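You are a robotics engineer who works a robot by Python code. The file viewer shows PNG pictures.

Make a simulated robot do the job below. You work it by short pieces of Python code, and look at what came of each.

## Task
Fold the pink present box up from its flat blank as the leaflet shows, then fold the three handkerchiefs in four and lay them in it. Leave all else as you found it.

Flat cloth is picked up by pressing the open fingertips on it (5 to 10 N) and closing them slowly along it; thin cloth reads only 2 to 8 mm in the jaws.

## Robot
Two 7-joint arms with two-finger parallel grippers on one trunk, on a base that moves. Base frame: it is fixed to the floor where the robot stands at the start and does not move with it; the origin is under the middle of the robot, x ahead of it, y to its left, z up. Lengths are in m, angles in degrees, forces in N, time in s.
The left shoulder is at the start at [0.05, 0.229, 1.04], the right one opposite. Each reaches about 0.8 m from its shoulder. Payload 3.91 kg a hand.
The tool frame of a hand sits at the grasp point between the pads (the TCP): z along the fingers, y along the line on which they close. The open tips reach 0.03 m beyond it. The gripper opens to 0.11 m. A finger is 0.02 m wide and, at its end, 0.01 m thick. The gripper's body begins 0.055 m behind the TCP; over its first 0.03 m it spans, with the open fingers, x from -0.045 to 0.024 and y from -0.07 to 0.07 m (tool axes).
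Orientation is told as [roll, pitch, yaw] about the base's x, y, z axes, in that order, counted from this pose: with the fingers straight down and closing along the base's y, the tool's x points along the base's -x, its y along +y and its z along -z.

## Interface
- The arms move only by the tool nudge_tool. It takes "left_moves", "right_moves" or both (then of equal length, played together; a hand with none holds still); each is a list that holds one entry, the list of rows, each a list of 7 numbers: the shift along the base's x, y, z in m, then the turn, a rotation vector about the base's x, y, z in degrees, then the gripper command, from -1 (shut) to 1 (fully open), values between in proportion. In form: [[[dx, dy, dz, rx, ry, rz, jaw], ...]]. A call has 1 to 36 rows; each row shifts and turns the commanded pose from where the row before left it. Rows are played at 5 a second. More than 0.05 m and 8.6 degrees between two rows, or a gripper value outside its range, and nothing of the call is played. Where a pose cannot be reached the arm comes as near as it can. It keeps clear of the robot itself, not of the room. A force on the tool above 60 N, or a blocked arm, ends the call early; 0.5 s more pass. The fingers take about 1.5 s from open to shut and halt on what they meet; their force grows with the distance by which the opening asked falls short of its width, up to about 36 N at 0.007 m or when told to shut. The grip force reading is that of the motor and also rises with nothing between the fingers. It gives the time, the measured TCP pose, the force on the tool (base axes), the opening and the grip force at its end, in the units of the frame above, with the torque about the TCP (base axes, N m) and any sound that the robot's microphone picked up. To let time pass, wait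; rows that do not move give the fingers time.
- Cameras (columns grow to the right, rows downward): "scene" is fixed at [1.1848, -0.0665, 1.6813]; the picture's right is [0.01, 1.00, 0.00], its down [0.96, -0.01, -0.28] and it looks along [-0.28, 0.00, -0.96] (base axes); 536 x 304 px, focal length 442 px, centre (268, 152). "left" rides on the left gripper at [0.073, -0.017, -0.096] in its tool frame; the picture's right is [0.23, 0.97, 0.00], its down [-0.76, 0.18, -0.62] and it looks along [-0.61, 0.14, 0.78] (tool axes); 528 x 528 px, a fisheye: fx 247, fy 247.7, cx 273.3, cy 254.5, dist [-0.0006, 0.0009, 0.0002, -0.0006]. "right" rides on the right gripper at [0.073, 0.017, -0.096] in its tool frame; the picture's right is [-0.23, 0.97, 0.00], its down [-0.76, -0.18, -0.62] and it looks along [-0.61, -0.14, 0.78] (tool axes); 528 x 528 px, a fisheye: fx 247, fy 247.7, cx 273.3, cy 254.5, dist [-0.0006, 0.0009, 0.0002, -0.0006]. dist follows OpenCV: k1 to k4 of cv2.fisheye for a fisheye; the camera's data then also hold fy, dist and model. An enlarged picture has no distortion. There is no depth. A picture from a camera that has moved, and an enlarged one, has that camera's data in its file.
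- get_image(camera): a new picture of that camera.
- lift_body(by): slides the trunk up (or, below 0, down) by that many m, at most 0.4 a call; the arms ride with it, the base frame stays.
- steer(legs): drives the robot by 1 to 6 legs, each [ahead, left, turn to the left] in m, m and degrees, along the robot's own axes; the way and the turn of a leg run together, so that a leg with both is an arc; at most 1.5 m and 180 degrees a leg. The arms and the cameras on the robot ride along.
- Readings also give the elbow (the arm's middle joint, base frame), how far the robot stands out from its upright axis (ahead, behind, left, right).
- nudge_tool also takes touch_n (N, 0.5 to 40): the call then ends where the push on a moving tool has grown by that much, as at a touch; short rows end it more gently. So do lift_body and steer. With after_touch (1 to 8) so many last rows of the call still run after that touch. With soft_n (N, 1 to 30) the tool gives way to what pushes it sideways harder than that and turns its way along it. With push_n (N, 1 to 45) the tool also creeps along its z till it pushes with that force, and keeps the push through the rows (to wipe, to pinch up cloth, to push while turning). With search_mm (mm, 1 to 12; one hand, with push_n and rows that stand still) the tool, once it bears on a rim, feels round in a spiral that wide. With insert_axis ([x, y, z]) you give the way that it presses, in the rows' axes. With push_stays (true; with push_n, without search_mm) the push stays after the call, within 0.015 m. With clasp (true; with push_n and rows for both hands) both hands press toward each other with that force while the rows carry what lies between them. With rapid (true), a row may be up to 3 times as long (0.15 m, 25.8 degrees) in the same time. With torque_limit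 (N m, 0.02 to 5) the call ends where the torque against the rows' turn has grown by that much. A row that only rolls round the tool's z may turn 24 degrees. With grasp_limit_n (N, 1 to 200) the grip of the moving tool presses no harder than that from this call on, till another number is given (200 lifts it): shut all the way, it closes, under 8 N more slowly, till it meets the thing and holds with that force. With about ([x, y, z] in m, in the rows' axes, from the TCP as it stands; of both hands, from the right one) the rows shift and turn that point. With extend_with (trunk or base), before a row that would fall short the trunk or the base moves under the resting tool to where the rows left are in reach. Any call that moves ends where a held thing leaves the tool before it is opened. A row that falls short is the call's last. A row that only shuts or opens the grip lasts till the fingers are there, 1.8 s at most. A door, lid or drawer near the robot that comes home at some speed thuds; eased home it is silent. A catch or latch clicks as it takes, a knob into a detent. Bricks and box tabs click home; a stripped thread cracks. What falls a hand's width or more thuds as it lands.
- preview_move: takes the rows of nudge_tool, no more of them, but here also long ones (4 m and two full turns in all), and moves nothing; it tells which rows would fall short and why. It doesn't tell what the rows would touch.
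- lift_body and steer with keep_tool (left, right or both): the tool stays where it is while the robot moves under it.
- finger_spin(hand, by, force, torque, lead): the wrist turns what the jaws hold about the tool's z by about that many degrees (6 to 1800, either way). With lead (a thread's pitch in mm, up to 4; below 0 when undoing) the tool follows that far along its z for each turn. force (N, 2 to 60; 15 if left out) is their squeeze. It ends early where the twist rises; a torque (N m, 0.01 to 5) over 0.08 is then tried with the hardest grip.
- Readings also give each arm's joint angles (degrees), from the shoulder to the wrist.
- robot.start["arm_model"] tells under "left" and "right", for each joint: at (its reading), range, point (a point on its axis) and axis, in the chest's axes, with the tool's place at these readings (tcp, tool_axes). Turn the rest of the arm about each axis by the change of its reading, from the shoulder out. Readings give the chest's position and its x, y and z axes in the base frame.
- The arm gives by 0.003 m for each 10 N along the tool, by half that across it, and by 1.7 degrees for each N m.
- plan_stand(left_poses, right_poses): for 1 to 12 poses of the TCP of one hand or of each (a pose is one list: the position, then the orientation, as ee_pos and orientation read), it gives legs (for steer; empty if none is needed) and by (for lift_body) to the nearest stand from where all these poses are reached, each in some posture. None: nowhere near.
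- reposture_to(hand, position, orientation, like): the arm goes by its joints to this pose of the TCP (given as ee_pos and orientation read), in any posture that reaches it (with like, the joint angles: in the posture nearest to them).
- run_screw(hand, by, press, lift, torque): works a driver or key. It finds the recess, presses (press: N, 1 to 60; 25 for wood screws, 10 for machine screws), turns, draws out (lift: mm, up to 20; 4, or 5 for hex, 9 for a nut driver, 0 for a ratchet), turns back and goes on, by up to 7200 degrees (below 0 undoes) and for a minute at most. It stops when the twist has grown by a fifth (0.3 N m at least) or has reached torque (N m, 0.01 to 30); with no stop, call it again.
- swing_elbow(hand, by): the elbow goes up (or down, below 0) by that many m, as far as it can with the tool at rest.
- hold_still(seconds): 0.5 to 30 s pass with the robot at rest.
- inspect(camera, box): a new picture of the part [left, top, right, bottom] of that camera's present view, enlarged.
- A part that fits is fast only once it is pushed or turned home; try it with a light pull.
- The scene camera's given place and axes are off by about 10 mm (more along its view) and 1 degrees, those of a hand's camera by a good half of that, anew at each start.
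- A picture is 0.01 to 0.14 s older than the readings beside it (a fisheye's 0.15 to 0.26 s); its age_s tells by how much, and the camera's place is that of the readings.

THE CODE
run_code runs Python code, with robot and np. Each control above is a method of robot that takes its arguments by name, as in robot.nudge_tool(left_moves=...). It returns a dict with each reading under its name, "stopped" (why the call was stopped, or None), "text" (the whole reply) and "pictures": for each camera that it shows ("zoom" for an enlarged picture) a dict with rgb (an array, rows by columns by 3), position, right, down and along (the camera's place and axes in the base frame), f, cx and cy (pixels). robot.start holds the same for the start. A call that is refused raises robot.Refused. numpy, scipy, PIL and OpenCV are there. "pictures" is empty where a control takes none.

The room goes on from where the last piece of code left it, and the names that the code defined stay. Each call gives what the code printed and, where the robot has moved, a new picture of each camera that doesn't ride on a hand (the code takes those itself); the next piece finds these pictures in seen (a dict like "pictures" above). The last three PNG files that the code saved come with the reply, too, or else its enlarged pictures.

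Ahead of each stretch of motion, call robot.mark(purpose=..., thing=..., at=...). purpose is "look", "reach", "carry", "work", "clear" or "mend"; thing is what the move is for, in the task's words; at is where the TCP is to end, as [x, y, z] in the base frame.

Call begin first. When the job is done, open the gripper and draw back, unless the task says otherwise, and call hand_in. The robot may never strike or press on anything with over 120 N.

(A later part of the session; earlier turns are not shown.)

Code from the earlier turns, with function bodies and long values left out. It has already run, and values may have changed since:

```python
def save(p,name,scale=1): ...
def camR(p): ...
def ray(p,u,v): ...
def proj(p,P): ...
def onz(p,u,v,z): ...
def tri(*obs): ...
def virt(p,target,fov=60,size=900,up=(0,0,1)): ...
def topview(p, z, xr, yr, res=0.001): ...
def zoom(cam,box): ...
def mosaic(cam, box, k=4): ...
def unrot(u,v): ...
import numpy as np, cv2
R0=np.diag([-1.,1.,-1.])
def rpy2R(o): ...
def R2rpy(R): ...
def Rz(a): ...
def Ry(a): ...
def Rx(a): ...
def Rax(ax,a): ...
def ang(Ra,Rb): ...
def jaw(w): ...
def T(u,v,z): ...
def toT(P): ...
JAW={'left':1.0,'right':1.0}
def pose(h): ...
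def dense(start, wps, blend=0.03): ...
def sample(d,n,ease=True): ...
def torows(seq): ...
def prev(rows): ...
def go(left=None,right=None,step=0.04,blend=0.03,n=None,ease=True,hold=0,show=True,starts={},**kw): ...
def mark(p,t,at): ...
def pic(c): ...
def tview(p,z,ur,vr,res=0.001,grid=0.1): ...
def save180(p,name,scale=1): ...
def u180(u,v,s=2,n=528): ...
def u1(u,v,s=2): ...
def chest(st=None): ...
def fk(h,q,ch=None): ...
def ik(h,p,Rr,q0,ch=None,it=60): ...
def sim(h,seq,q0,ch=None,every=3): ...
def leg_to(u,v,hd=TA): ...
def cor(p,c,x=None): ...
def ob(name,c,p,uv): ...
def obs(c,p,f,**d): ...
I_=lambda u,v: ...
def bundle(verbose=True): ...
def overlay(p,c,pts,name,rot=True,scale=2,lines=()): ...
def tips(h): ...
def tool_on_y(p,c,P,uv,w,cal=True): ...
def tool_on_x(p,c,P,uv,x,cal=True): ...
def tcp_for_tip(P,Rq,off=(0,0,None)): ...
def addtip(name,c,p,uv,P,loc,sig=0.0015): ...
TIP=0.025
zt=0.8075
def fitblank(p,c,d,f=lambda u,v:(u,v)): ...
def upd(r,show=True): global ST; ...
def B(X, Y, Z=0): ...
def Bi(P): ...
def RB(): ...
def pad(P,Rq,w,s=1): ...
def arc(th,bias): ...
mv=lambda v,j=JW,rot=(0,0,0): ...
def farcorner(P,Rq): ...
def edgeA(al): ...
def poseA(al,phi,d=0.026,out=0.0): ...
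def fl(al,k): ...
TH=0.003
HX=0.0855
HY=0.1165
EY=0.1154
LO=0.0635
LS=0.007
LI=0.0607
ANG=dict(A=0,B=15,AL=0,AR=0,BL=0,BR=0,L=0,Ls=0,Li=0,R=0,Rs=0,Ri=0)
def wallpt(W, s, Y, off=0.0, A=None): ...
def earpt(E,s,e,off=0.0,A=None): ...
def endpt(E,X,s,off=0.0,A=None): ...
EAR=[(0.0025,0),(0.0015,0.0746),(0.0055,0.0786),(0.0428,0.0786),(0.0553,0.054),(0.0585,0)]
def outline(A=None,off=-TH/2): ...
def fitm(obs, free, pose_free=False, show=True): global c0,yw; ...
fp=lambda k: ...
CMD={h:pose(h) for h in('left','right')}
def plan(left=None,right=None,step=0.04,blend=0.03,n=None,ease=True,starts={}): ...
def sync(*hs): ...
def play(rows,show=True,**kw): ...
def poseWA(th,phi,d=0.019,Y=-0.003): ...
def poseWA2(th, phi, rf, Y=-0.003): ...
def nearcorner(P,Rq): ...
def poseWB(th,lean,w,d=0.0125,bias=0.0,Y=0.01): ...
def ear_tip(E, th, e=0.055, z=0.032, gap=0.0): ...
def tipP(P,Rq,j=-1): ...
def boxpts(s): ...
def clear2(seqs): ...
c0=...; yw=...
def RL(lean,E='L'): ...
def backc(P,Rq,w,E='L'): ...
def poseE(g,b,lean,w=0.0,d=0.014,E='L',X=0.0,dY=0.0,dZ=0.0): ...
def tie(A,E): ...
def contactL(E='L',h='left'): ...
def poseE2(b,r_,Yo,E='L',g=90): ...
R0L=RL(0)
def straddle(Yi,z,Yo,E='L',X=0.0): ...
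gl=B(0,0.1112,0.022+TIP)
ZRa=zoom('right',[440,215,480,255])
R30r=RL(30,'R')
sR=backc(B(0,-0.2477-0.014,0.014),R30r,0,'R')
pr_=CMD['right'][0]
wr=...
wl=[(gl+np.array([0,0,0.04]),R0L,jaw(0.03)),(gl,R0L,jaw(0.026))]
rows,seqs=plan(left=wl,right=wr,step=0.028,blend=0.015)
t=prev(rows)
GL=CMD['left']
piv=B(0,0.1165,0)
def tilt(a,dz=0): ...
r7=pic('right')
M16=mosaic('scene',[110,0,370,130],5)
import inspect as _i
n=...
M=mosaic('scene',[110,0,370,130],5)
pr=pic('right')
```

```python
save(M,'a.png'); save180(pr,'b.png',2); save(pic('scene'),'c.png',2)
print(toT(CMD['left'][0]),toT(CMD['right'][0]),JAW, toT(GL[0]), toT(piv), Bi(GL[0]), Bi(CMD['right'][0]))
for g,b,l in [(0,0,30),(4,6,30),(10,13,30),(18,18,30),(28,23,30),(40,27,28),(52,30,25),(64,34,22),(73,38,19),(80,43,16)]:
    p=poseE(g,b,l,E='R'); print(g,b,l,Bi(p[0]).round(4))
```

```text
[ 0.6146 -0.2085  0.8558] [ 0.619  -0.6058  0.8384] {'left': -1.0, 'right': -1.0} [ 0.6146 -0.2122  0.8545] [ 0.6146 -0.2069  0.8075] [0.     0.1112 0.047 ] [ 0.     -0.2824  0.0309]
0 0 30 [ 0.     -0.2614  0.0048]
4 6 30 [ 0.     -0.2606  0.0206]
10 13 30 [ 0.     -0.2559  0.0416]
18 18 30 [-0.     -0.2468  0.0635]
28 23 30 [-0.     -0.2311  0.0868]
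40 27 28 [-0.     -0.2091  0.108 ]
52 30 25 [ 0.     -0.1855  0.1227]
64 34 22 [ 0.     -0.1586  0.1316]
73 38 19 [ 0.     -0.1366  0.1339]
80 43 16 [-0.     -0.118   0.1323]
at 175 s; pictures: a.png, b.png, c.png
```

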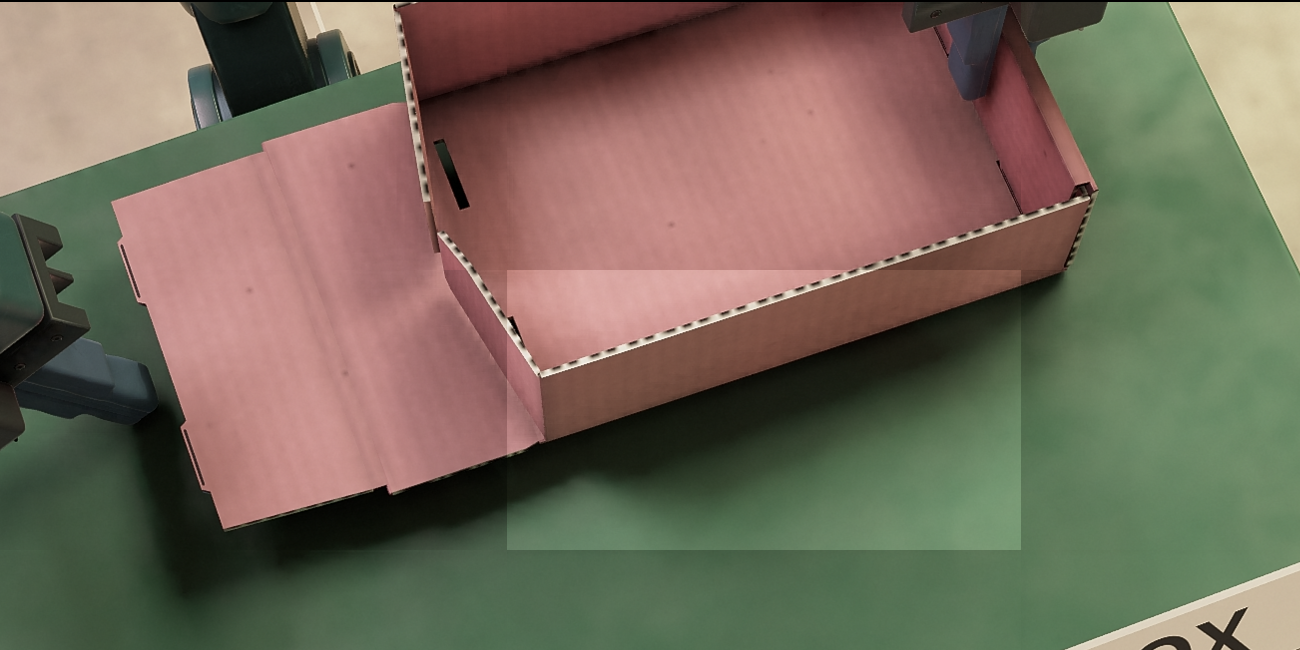

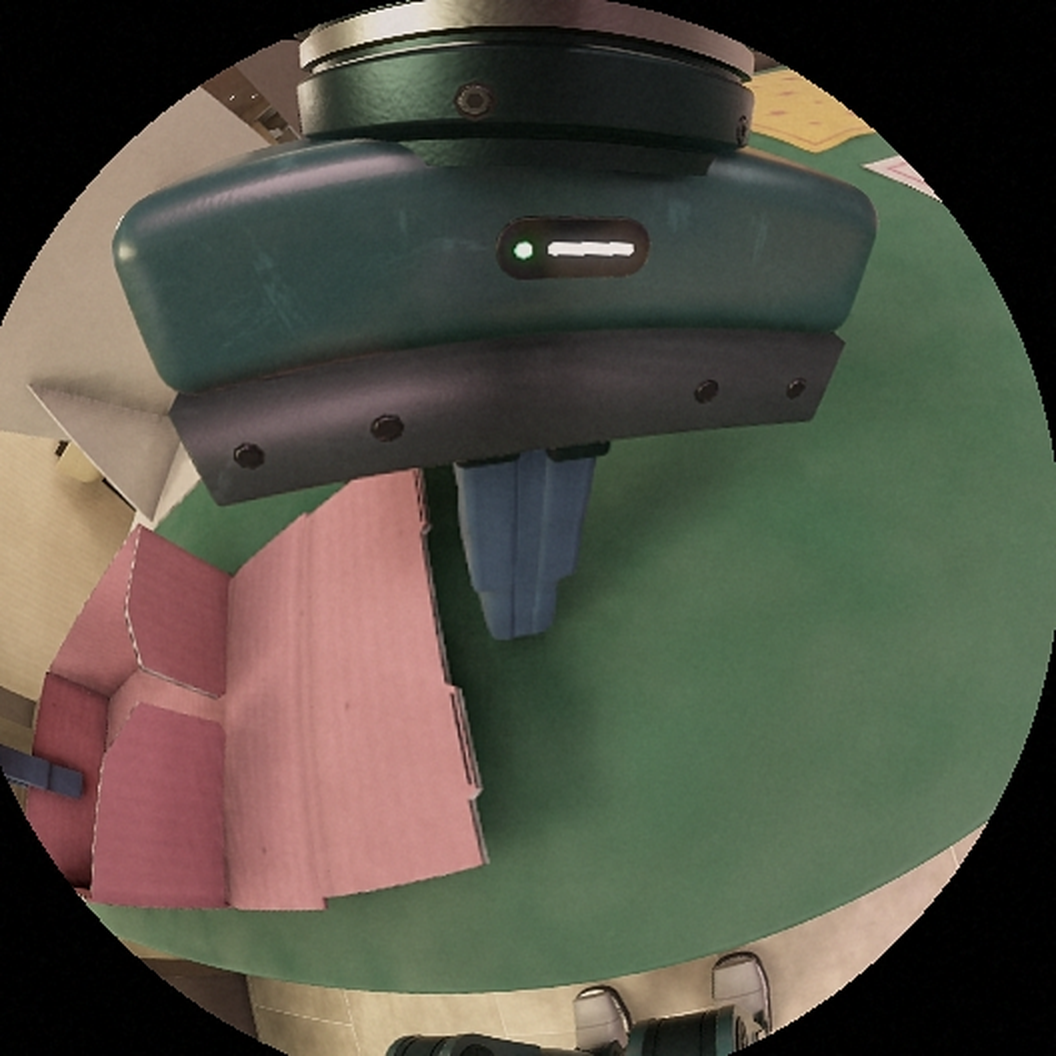

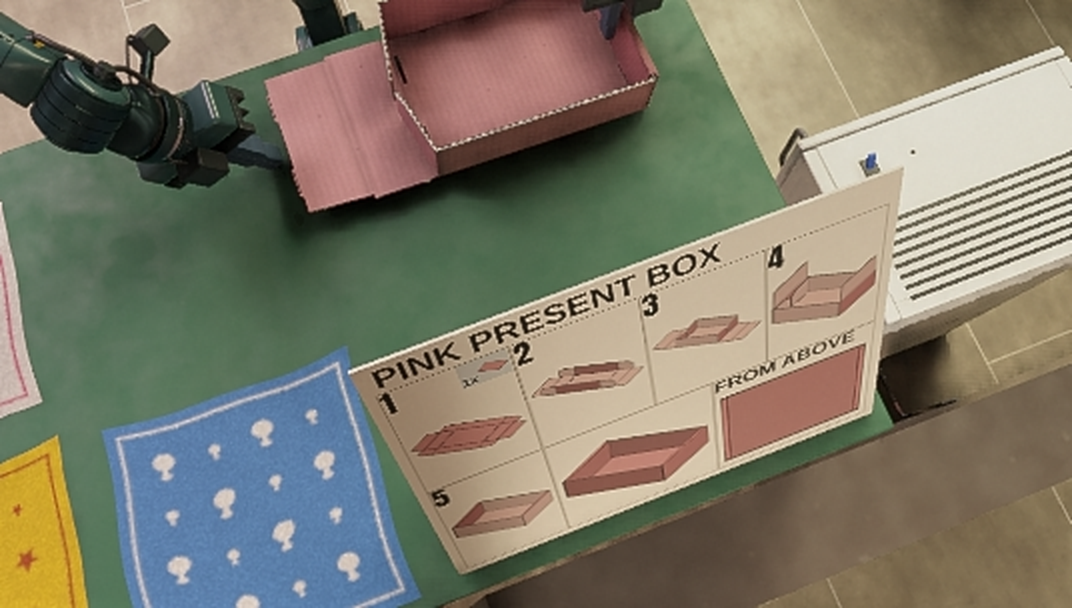

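```python
for a,b in(((112,201),(485,862)),((263,143),(325,908)),((224,529),(415,470)),((123,237),(478,797)),((146,303),(452,687))):
    X,e=tri((cor(M,'scene'),*a),(cor(pr,'right'),*u180(*b))); print(Bi(X).round(4),e.round(4))
print(Bi(onz(cor(M,'scene'),1066,268,zt+0.003)), Bi(onz(cor(M,'scene'),543,440,zt+0.02)))
```

```text
[-0.0762 -0.2503  0.0308] [0.0037 0.0037]
[-0.0831 -0.183   0.0227] [0.0037 0.0037]
[ 0.0705 -0.2491  0.0184] [0.0012 0.0012]
[-0.0598 -0.2514  0.0293] [0.0038 0.0038]
[-0.0288 -0.2511  0.029 ] [0.0029 0.0029]
[0.0838 0.116  0.003 ] [ 0.0831 -0.1171  0.02  ]
at 175 s; pictures: none, as the robot has not moved
```

```python
Rr30=RL(30,'R')
wr=[(B(0,-0.272,0.0305),Rr30,-1),(B(0,-0.2620,0.0305),Rr30,-1),(B(0,-0.2585,0.035),Rr30,-1),poseE(10,13,30,E='R'),poseE(14,15.5,30,E='R'),poseE(18,18,30,E='R'),poseE(23,20.5,30,E='R'),poseE(28,23,30,E='R')]
wl=[tilt(4.5),tilt(4.5),tilt(4.2),tilt(3),tilt(1.5),tilt(0.3),tilt(0),tilt(0)]
rows={'left':torows([(*CMD['left'],-1)]+wl) if False else None}
```

```text
at 175 s; pictures: none, as the robot has not moved
```

```python
rows={'left':torows([(*CMD['left'],-1)]+wl),'right':torows([(*CMD['right'],-1)]+wr)}
print(prev(rows))
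mark('work','pink present box: right end wall',wr[-1][0])
r=play(rows)
M=mosaic('scene',[110,0,370,130],5); pr=pic('right'); pl=pic('left')
save(M,'a.png'); save180(pr,'b.png',2); save180(pl,'c.png',2)
```

```text
every row is in reach
t 177.1 stopped: None
  left T [ 0.6152 -0.2127  0.8536] ori [-0.6, 0.0, 20.9] F [-0.1  2.9  0.9] M [-0.01 -0.06  0.01] w 0.009 g 21.3 q [  93   33 -123   97   89  -58   64]
  right T [ 0.6167 -0.5537  0.8936] ori [29.9, 0.0, 21.0] F [ 0.6 -2.8 -0.1] M [0.   0.06 0.05] w 0.0 g 28.2 q [  84   53 -107   98  -70   50 -147]
  cmd-meas mm {'left': [-0.6, 0.5, 0.9], 'right': [1.8, -0.6, 0.7]}
at 177 s; pictures: scene, a.png, b.png, c.png
```

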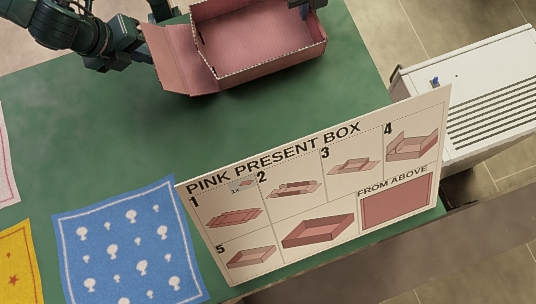

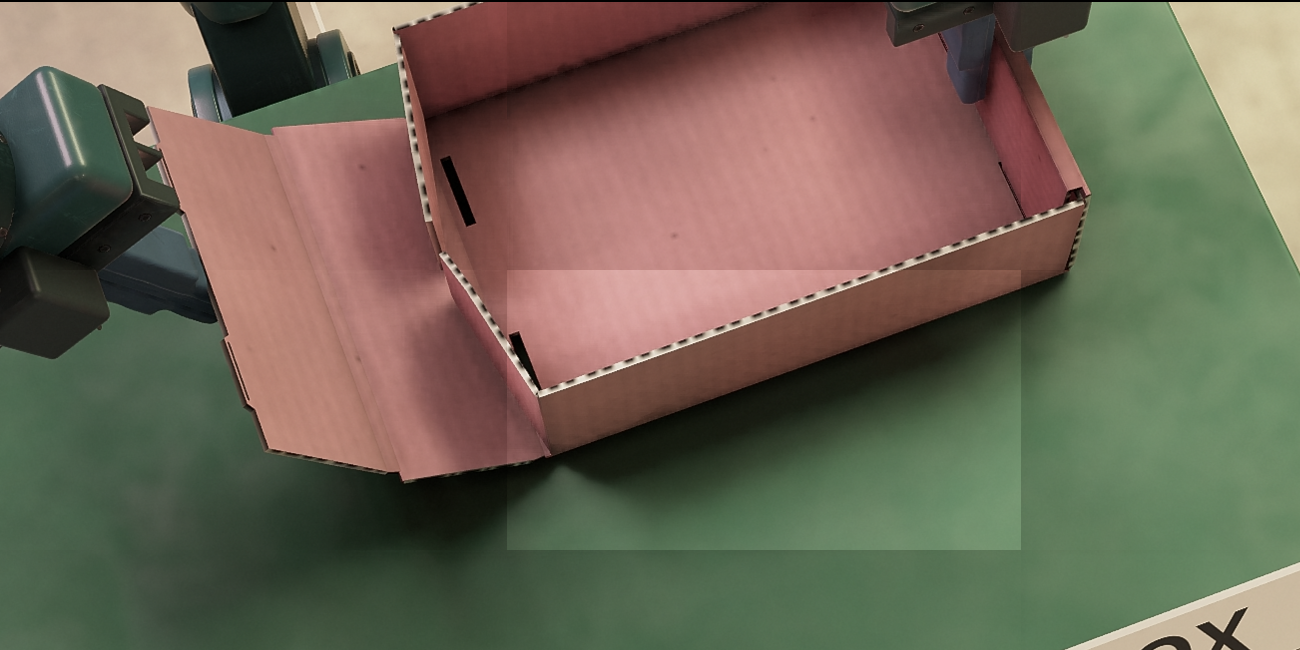

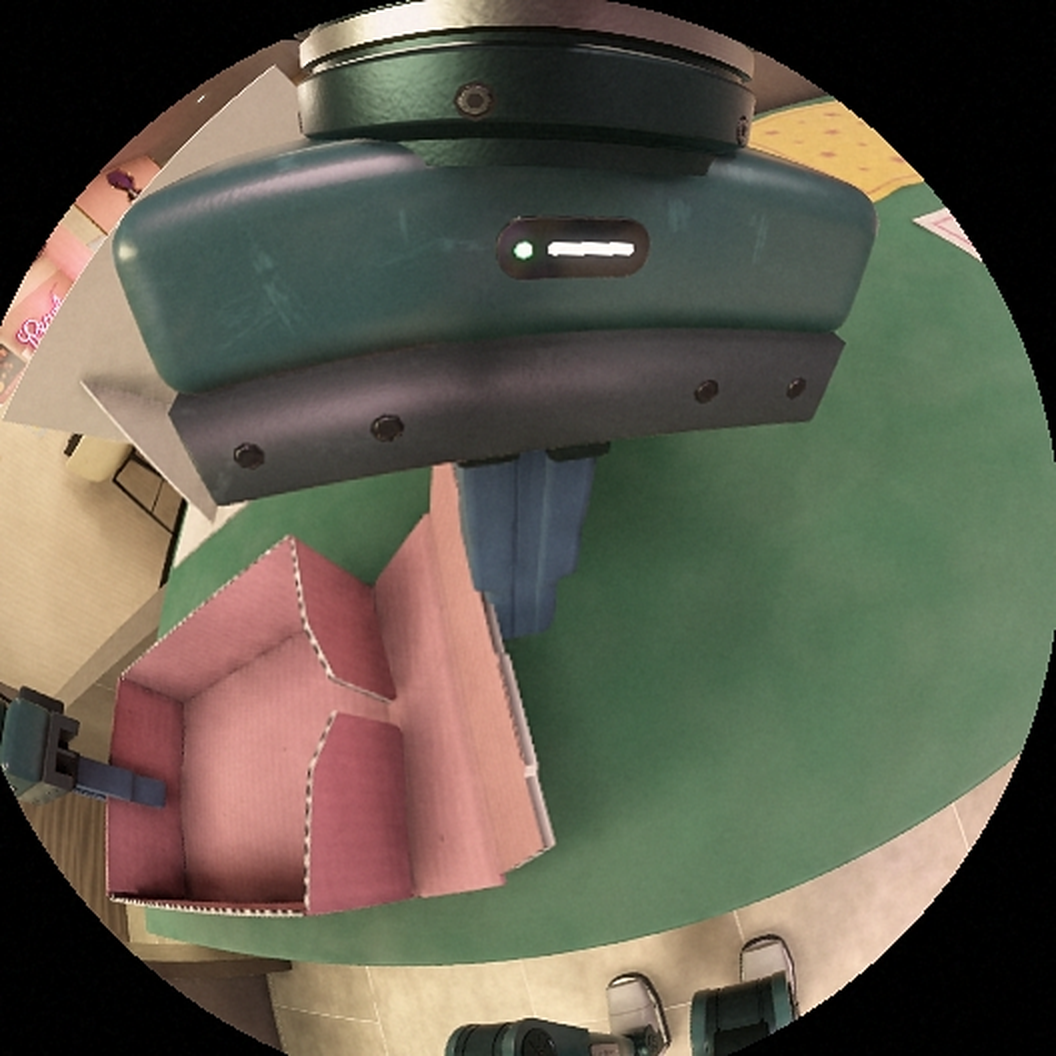

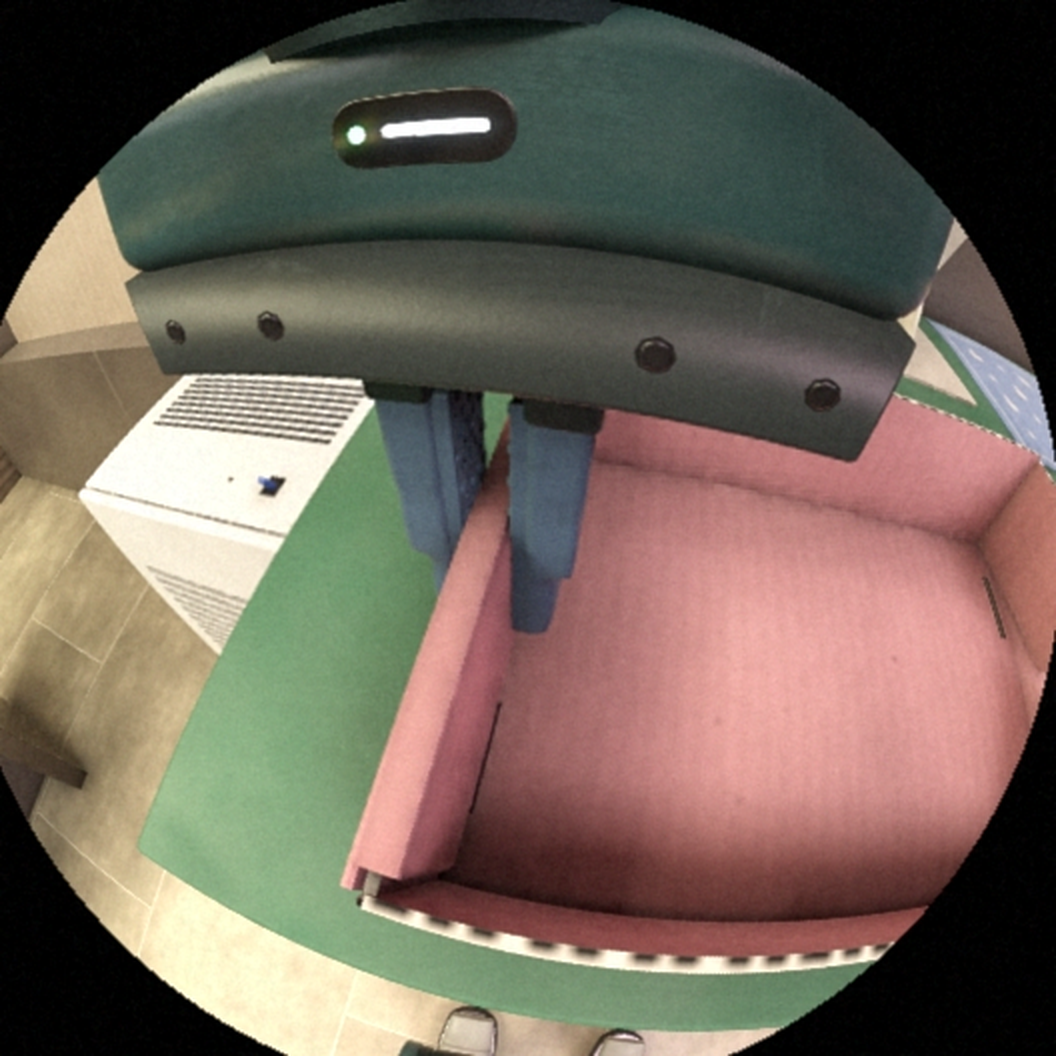

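```python
ANG.update(R=28,Rs=11,Ri=11)
tot=LO+LS+LI
def Aeq(A): A=dict(A); A['Ri']=A['Rs']; return A
obs=[(M,'scene',fp('slot1'),(446,157.5)),(M,'scene',fp('slot1b'),(471.5,224.5)),(M,'scene',fp('slot2'),(515,333)),
(M,'scene',lambda A:np.array([0.087,0.1165,0.001]),(1067,273)),(M,'scene',lambda A:np.array([0.087,-0.1165,0.001]),(551,457)),
(M,'scene',lambda A:endpt('R',-0.085,LO,-TH/2,Aeq(A)),(273,128)),(M,'scene',lambda A:endpt('R',0.085,LO,-TH/2,Aeq(A)),(403,481)),
(M,'scene',lambda A:endpt('R',-0.0776,tot,-TH/2,Aeq(A)),(149,106)),(M,'scene',lambda A:endpt('R',0.0776,tot,-TH/2,Aeq(A)),(268,450))]
print(c0,yw); sv0=(c0.copy(),yw)
fitm(obs,['R','Rs'],True); ANG['Ri']=ANG['Rs']; contactL('R','right')
cs=(c0.copy(),yw)
obs2=[(pr,'right',lambda A:endpt('R',-0.0776,tot,0,Aeq(A)),u180(551,845)),(pr,'right',lambda A:endpt('R',-0.085,LO,-TH/2,Aeq(A)),u180(503,885)),
(pr,'right',lambda A:endpt('R',0.085,LO,-TH/2,Aeq(A)),u180(424,514)),(pr,'right',lambda A:wallpt('B',0.0605,-EY,0,A),u180(291,538)),(pr,'right',lambda A:wallpt('A',0.0605,-EY,0,A),u180(306,914)),
(pr,'right',lambda A:wallpt('B',0.0605,EY,0,A),u180(121,678)),(pr,'right',lambda A:wallpt('A',0.0605,EY,0,A),u180(110,897))]
fitm(obs2,['R','Rs'],True); ANG['Ri']=ANG['Rs']; contactL('R','right')
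overlay(pr,'right',[],'a.png',lines=outline())
```

```text
[ 0.6159 -0.3233] 0.6408713652867222
{'R': 23.0, 'Rs': 14.8} [ 0.6136 -0.3236] 0.42 res [0.8 0.3 1.2 0.2 1.6 1.3 0.8 1.2 0.8]
tip corner [   1.3 -209.5   69.2] r 48.6 off 2.1
{'R': 22.6, 'Rs': 13.5} [ 0.6196 -0.3179] 0.75 res [0.9 1.9 4.2 2.6 2.7 1.9 2.1]
tip corner [  -6.  -215.1   69.2] r 52.4 off 0.9
at 177 s; pictures: a.png
```

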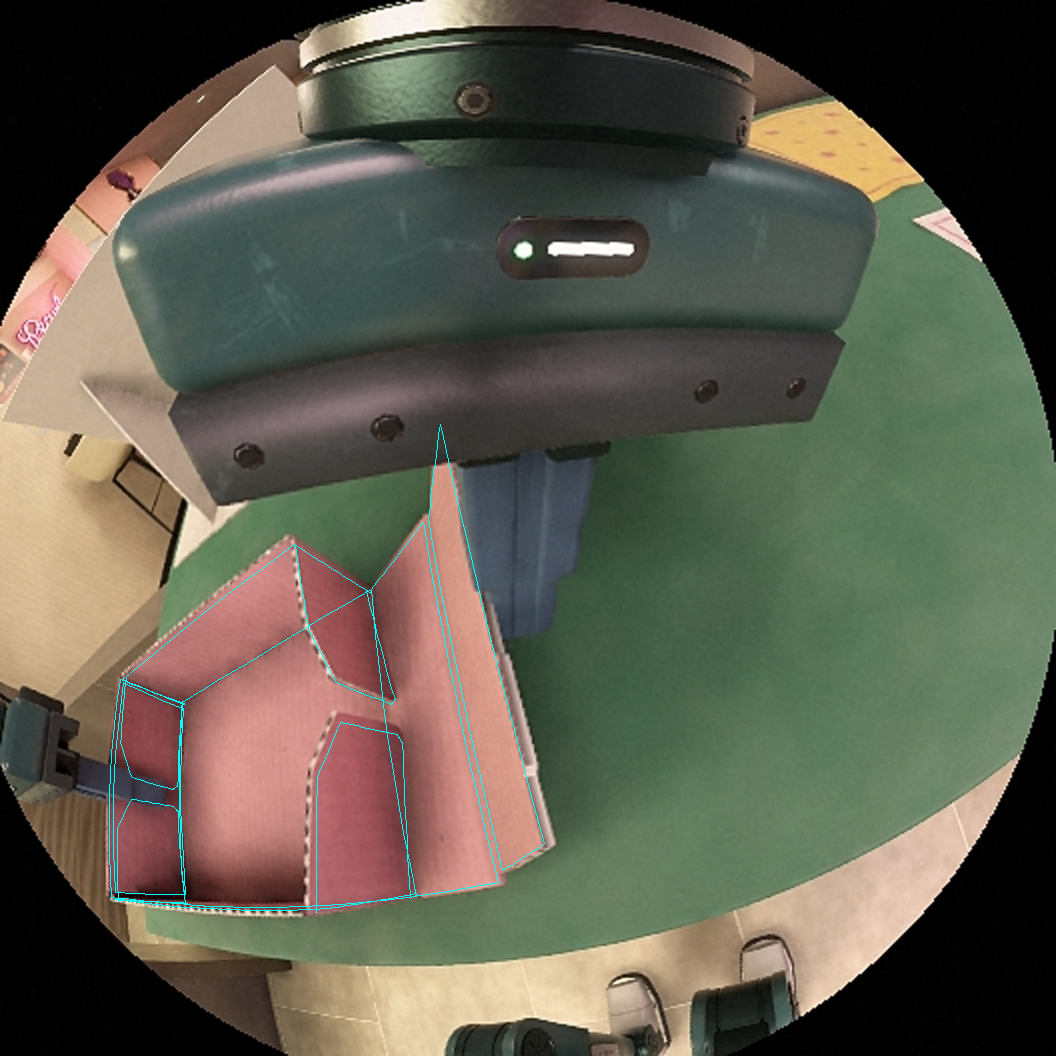

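```python
c0=np.array([0.6159,-0.3222]); yw=0.55
wr=[poseE(g,b,l,E='R') for g,b,l in [(40,27,28),(52,30,25),(64,34,22),(73,38,19),(77,41,17)]]
rows,seqs=plan(right=wr,step=0.018,blend=0.01)
print(len(rows['right']),prev(rows),clear2(seqs).min())
mark('work','pink present box: right end wall',wr[-1][0])
r=play(rows)
M=mosaic('scene',[110,0,370,130],5); pr=pic('right'); pl=pic('left')
save(M,'a.png'); save180(pr,'b.png',2); save180(pl,'c.png',2)
```

```text
9 every row is in reach 0.11898844914118671
t 179.3 stopped: None
  left T [ 0.6157 -0.2131  0.8535] ori [-0.6, 0.0, 21.2] F [0.6 1.9 0. ] M [ 0.06 -0.06  0.17] w 0.009 g 20.8 q [  93   33 -123   96   89  -58   64]
  right T [ 0.6161 -0.447   0.9407] ori [16.8, 0.1, 21.2] F [-0.7 -2.   0.4] M [-0.07  0.05  0.01] w 0.0 g 27.6 q [  94   33 -109  100  -81   58 -118]
  cmd-meas mm {'left': [-1.1, 1.0, 1.0], 'right': [1.0, -0.9, 0.2]}
at 179 s; pictures: scene, a.png, b.png, c.png
```

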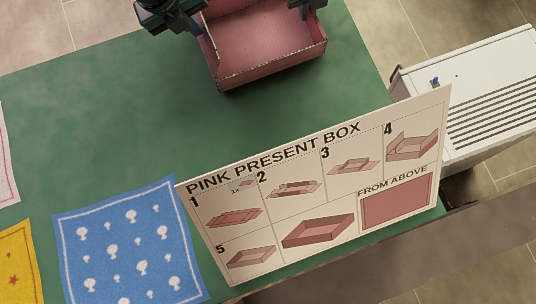

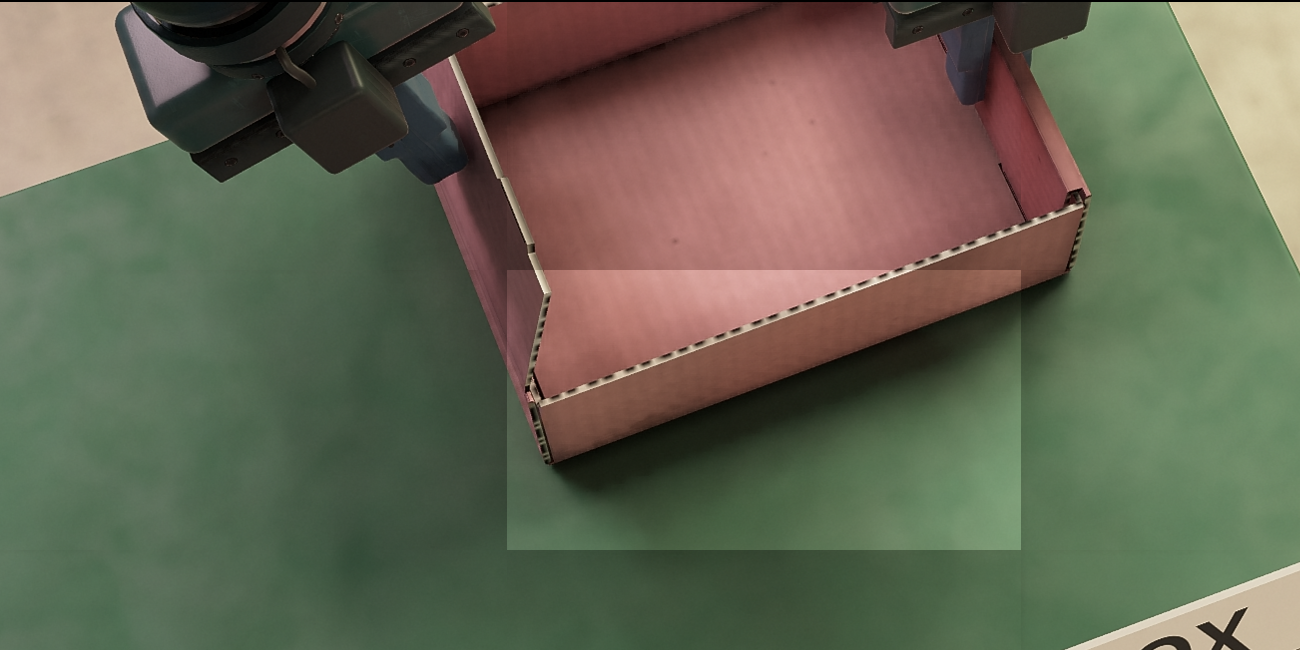

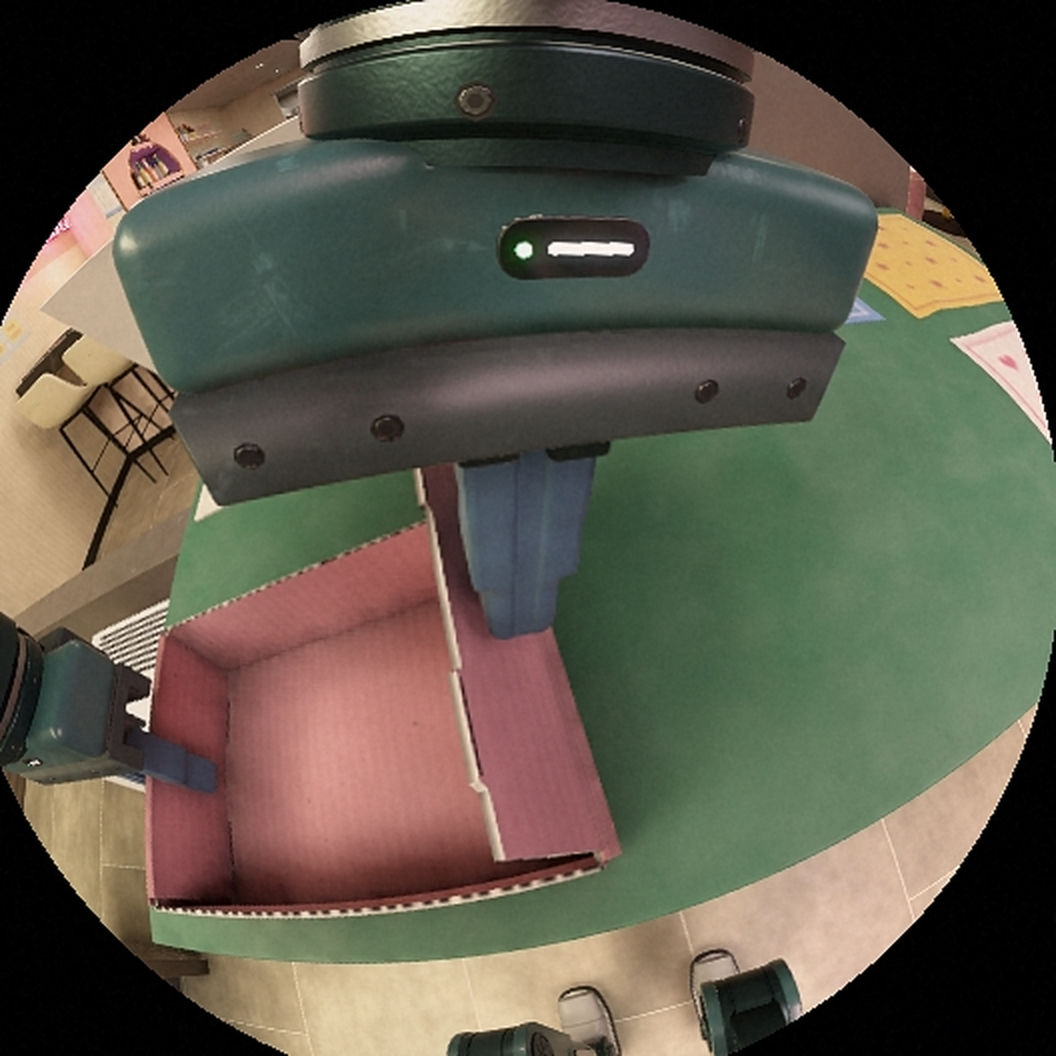

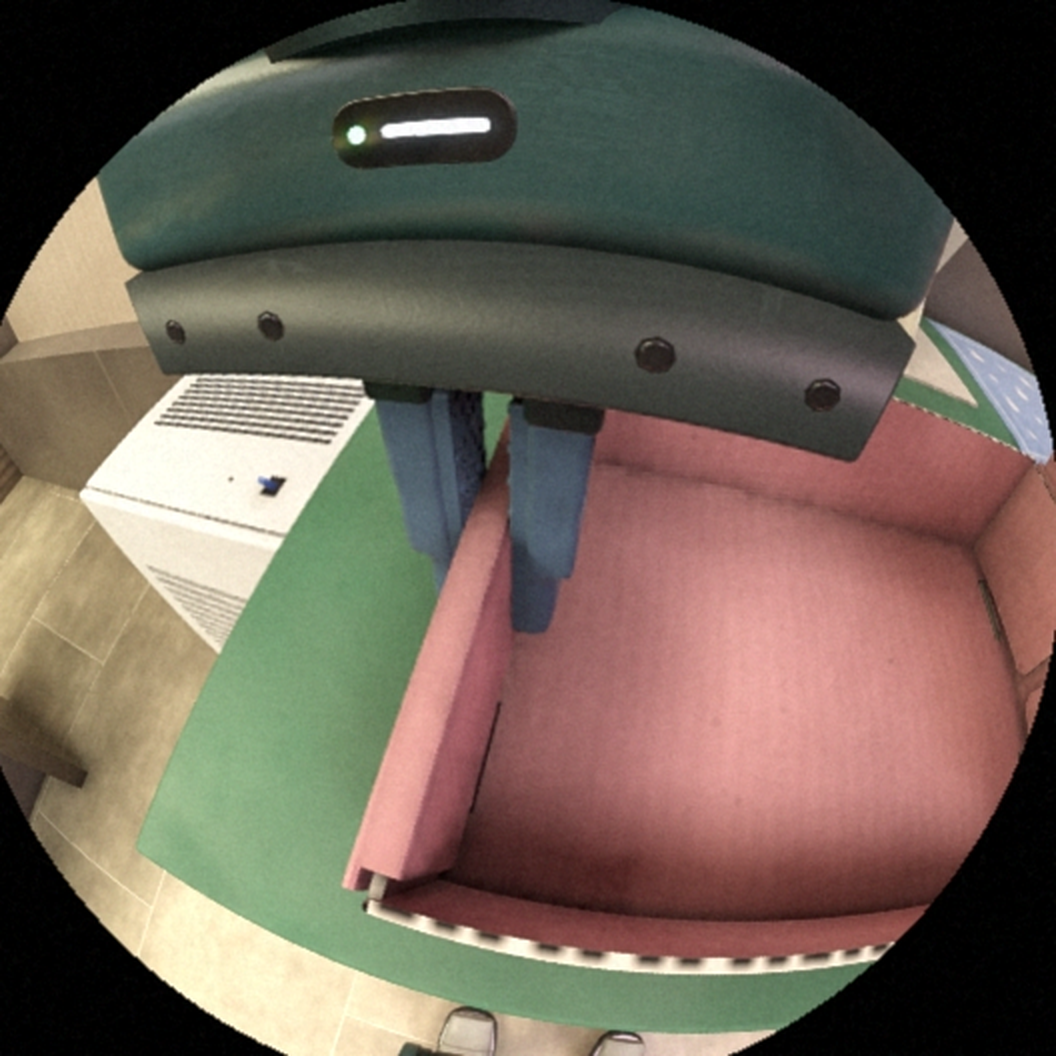

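```python
z1=zoom('left',[0,100,150,330]); save180(z1,'a.png',1.6)
z2=zoom('right',[190,60,350,290]); save180(z2,'b.png',1.6)
M2=mosaic('scene',[180,0,260,100],8); save(M2,'c.png')
```

```text
at 179 s; pictures: a.png, b.png, c.png
```

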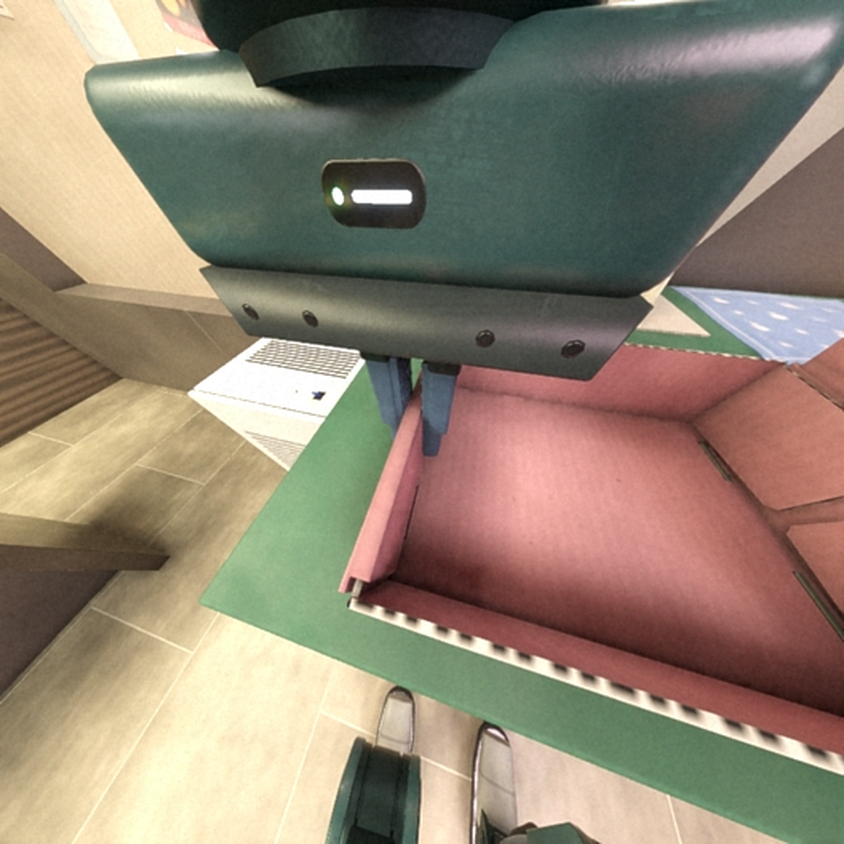

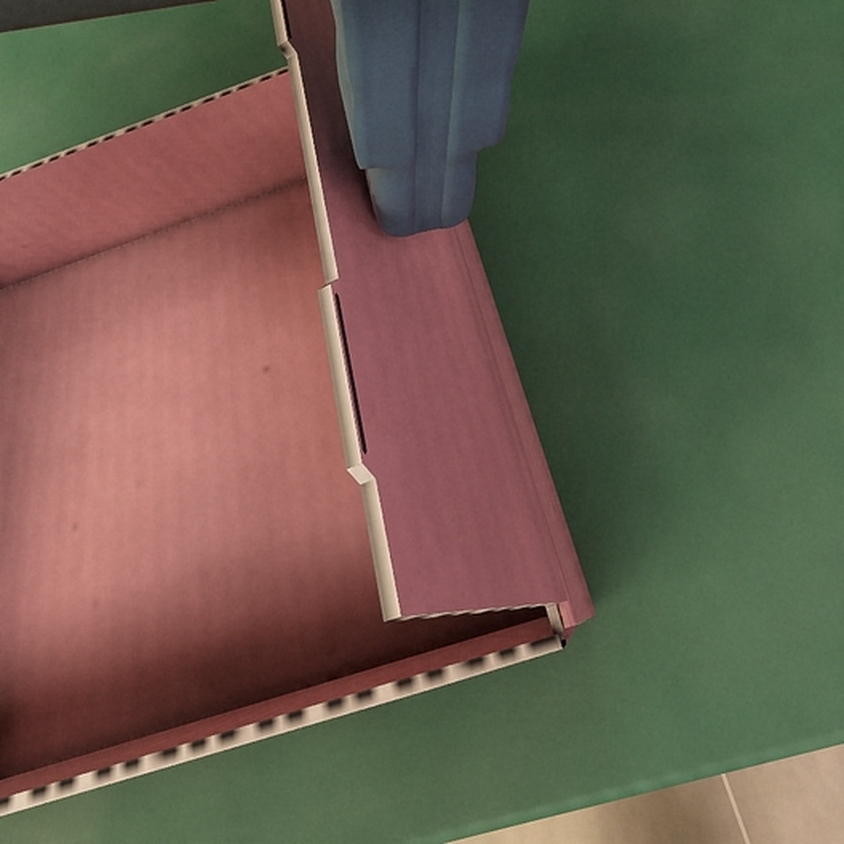

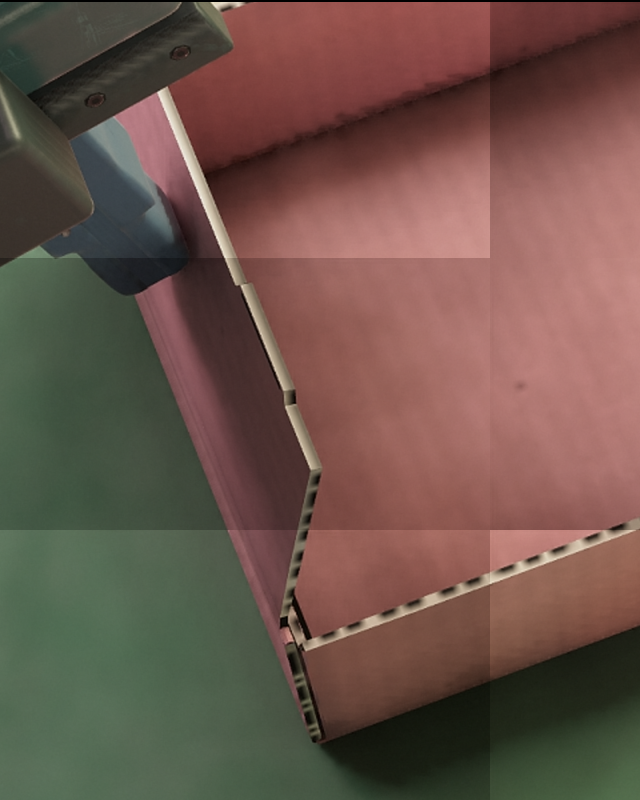

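```python
s=1.6; U=lambda u,v:u180(u,v,s)
ANG.update(R=88,Rs=12,Ri=12,A=90,B=90)
obs=[(M,'scene',lambda A:np.array([0.087,0.1165,0.001]),(1069,273)),(M2,'scene',lambda A:np.array([0.086,-0.1165,0.001]),(317,741)),
(M2,'scene',lambda A:wallpt('B',0.0605,-EY,0,A),(304,647)),(M,'scene',lambda A:wallpt('B',0.0605,EY,0,A),(1086,203)),
(M2,'scene',lambda A:endpt('R',0.085,LO,0,Aeq(A)),(286,641)),(M2,'scene',lambda A:endpt('R',0.0776,tot,0,Aeq(A)),(315,471))]
fitm(obs,['R','Rs','B'],True); ANG['Ri']=ANG['Rs']; contactL('R','right'); cs=(c0.copy(),yw)
obs2=[(z2,'right',lambda A:endpt('R',-0.0776,tot,0,Aeq(A)),U(393,619)),(z2,'right',lambda A:endpt('R',-0.085,LO,0,Aeq(A)),U(578,625)),(z2,'right',lambda A:endpt('R',-0.081,LO+LS,TH/2,Aeq(A)),U(566,602)),
(z2,'right',lambda A:wallpt('A',0.0605,-EY,0,A),U(563,641)),(z2,'right',lambda A:endpt('R',-0.0605,tot,0,Aeq(A)),U(369,482)),(z2,'right',lambda A:endpt('R',-0.0285,tot,0,Aeq(A)),U(333,281)),(z2,'right',lambda A:endpt('R',0.0285,tot,0,Aeq(A)),U(293,52)),
(pr,'right',lambda A:wallpt('B',0.0605,EY,0,A),u180(167,630)),(pr,'right',lambda A:wallpt('A',0.0605,EY,0,A),u180(157,908))]
fitm(obs2,['R','Rs'],True); ANG['Ri']=ANG['Rs']; contactL('R','right')
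overlay(z2,'right',[],'a.png',scale=1.6,lines=outline())
c1=(c0.copy(),yw)
c0,yw=cs; overlay(z1,'left',[],'b.png',scale=1.6,lines=outline())
```

```text
{'R': 88.1, 'Rs': 9.4, 'B': 88.2} [ 0.6157 -0.3237] 1.04 res [0.4 2.2 0.8 1.  0.4 1.7]
tip corner [  -1.8 -107.   112. ] r 41.7 off 0.1
{'R': 88.5, 'Rs': 8.4} [ 0.6183 -0.3225] 0.73 res [0.5 0.5 0.5 1.3 0.3 0.7 0.4 1.1 1. ]
tip corner [  -3.9 -108.2  112. ] r 41.3 off 0.3
at 179 s; pictures: a.png, b.png
```

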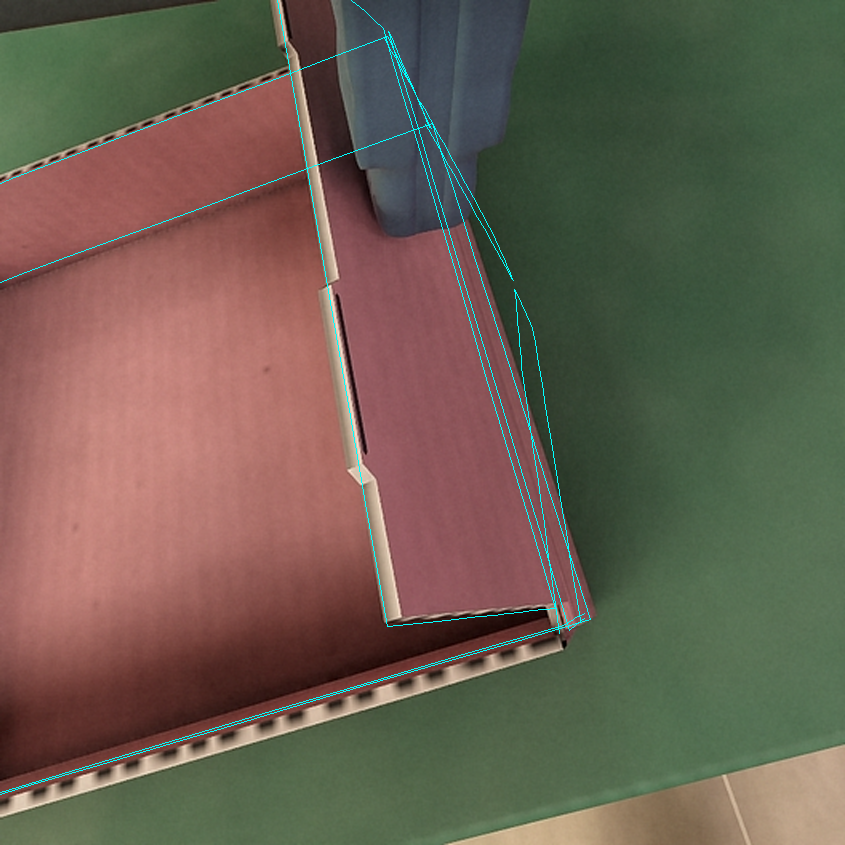

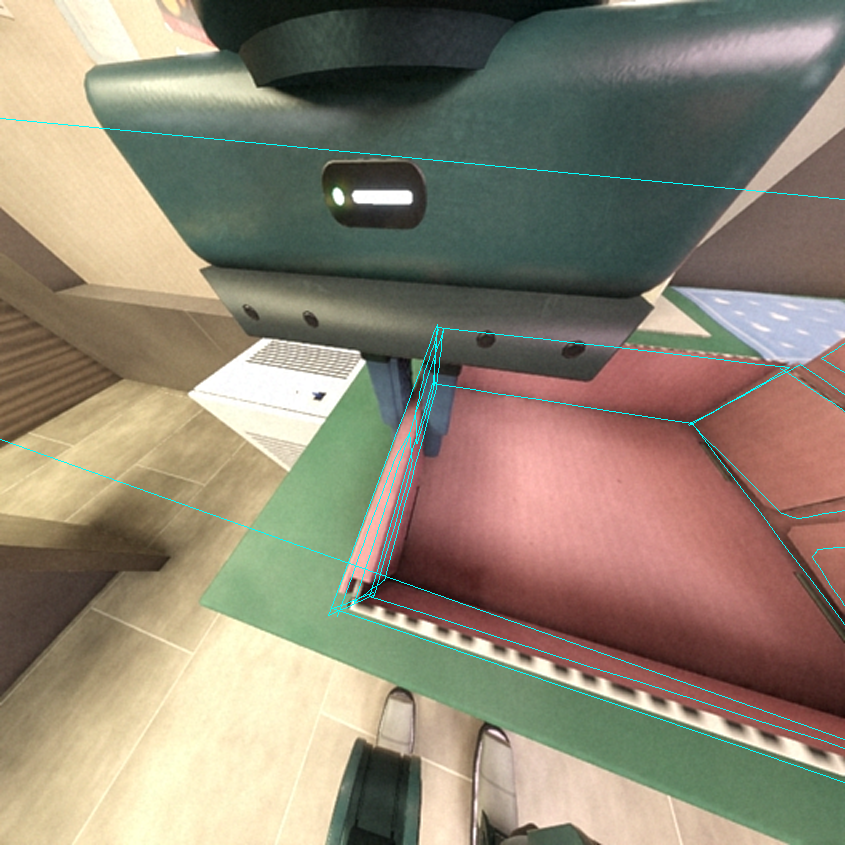

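```python
c0=np.array([0.617,-0.3228]); yw=0.85
wr=[poseE(g,b,l,w,d=0.0187,E='R') for g,b,l,w in [(87,32,13,0.008),(86,48,9,0.020),(85,64,5,0.032),(84.5,80,2,0.042),(84,96,0,0.046)]]+[straddle(0.0865,0.061,0.1325,'R')]
for w in wr: print(Bi(w[0]).round(4),round(w[2],2))
rows,seqs=plan(right=wr,step=0.008,blend=0.005,n=10)
print(len(rows['right']),prev(rows),clear2(seqs).round(3))
```

```text
[-0.     -0.118   0.1305] -0.85
[ 0.     -0.1136  0.1243] -0.64
[-0.     -0.1112  0.1166] -0.42
[-0.     -0.1099  0.1071] -0.24
[-0.     -0.109   0.0964] -0.16
[ 0.     -0.1095  0.086 ] -0.16
10 every row is in reach [0.119 0.116 0.11  0.102 0.095 0.088 0.082 0.076 0.071 0.07  0.071]
at 179 s; pictures: scene
```

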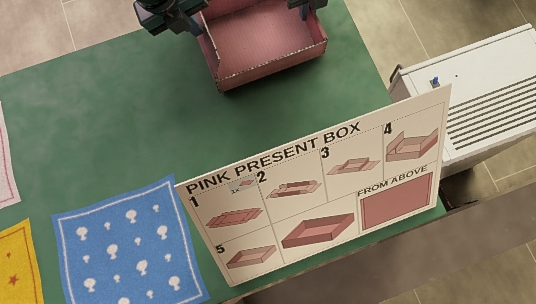

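```python
mark('work','pink present box: right end wall',wr[-1][0])
r=play(rows)
M2=mosaic('scene',[180,0,260,100],8); pr=pic('right'); z1=zoom('left',[0,100,150,330]); z2=zoom('right',[170,40,370,290])
save(M2,'a.png'); save180(z2,'b.png',1.6); save180(z1,'c.png',1.6)
```

```text
t 181.6 stopped: None
  left T [ 0.6155 -0.2139  0.8538] ori [-0.4, 0.0, 21.3] F [1.5 0.1 0.1] M [0.09 0.05 0.29] w 0.009 g 21.0 q [  94   32 -124   97   90  -58   64]
  right T [ 0.6173 -0.4308  0.8943] ori [0.1, 0.1, 21.3] F [-1.6  0.4  2.9] M [ 0.07 -0.01  0.02] w 0.0446 g 0.4 q [  95   18 -117   92  -86   65 -109]
  cmd-meas mm {'left': [-0.9, 1.8, 0.7], 'right': [1.3, -1.5, -0.8]}
at 182 s; pictures: scene, a.png, b.png, c.png
```

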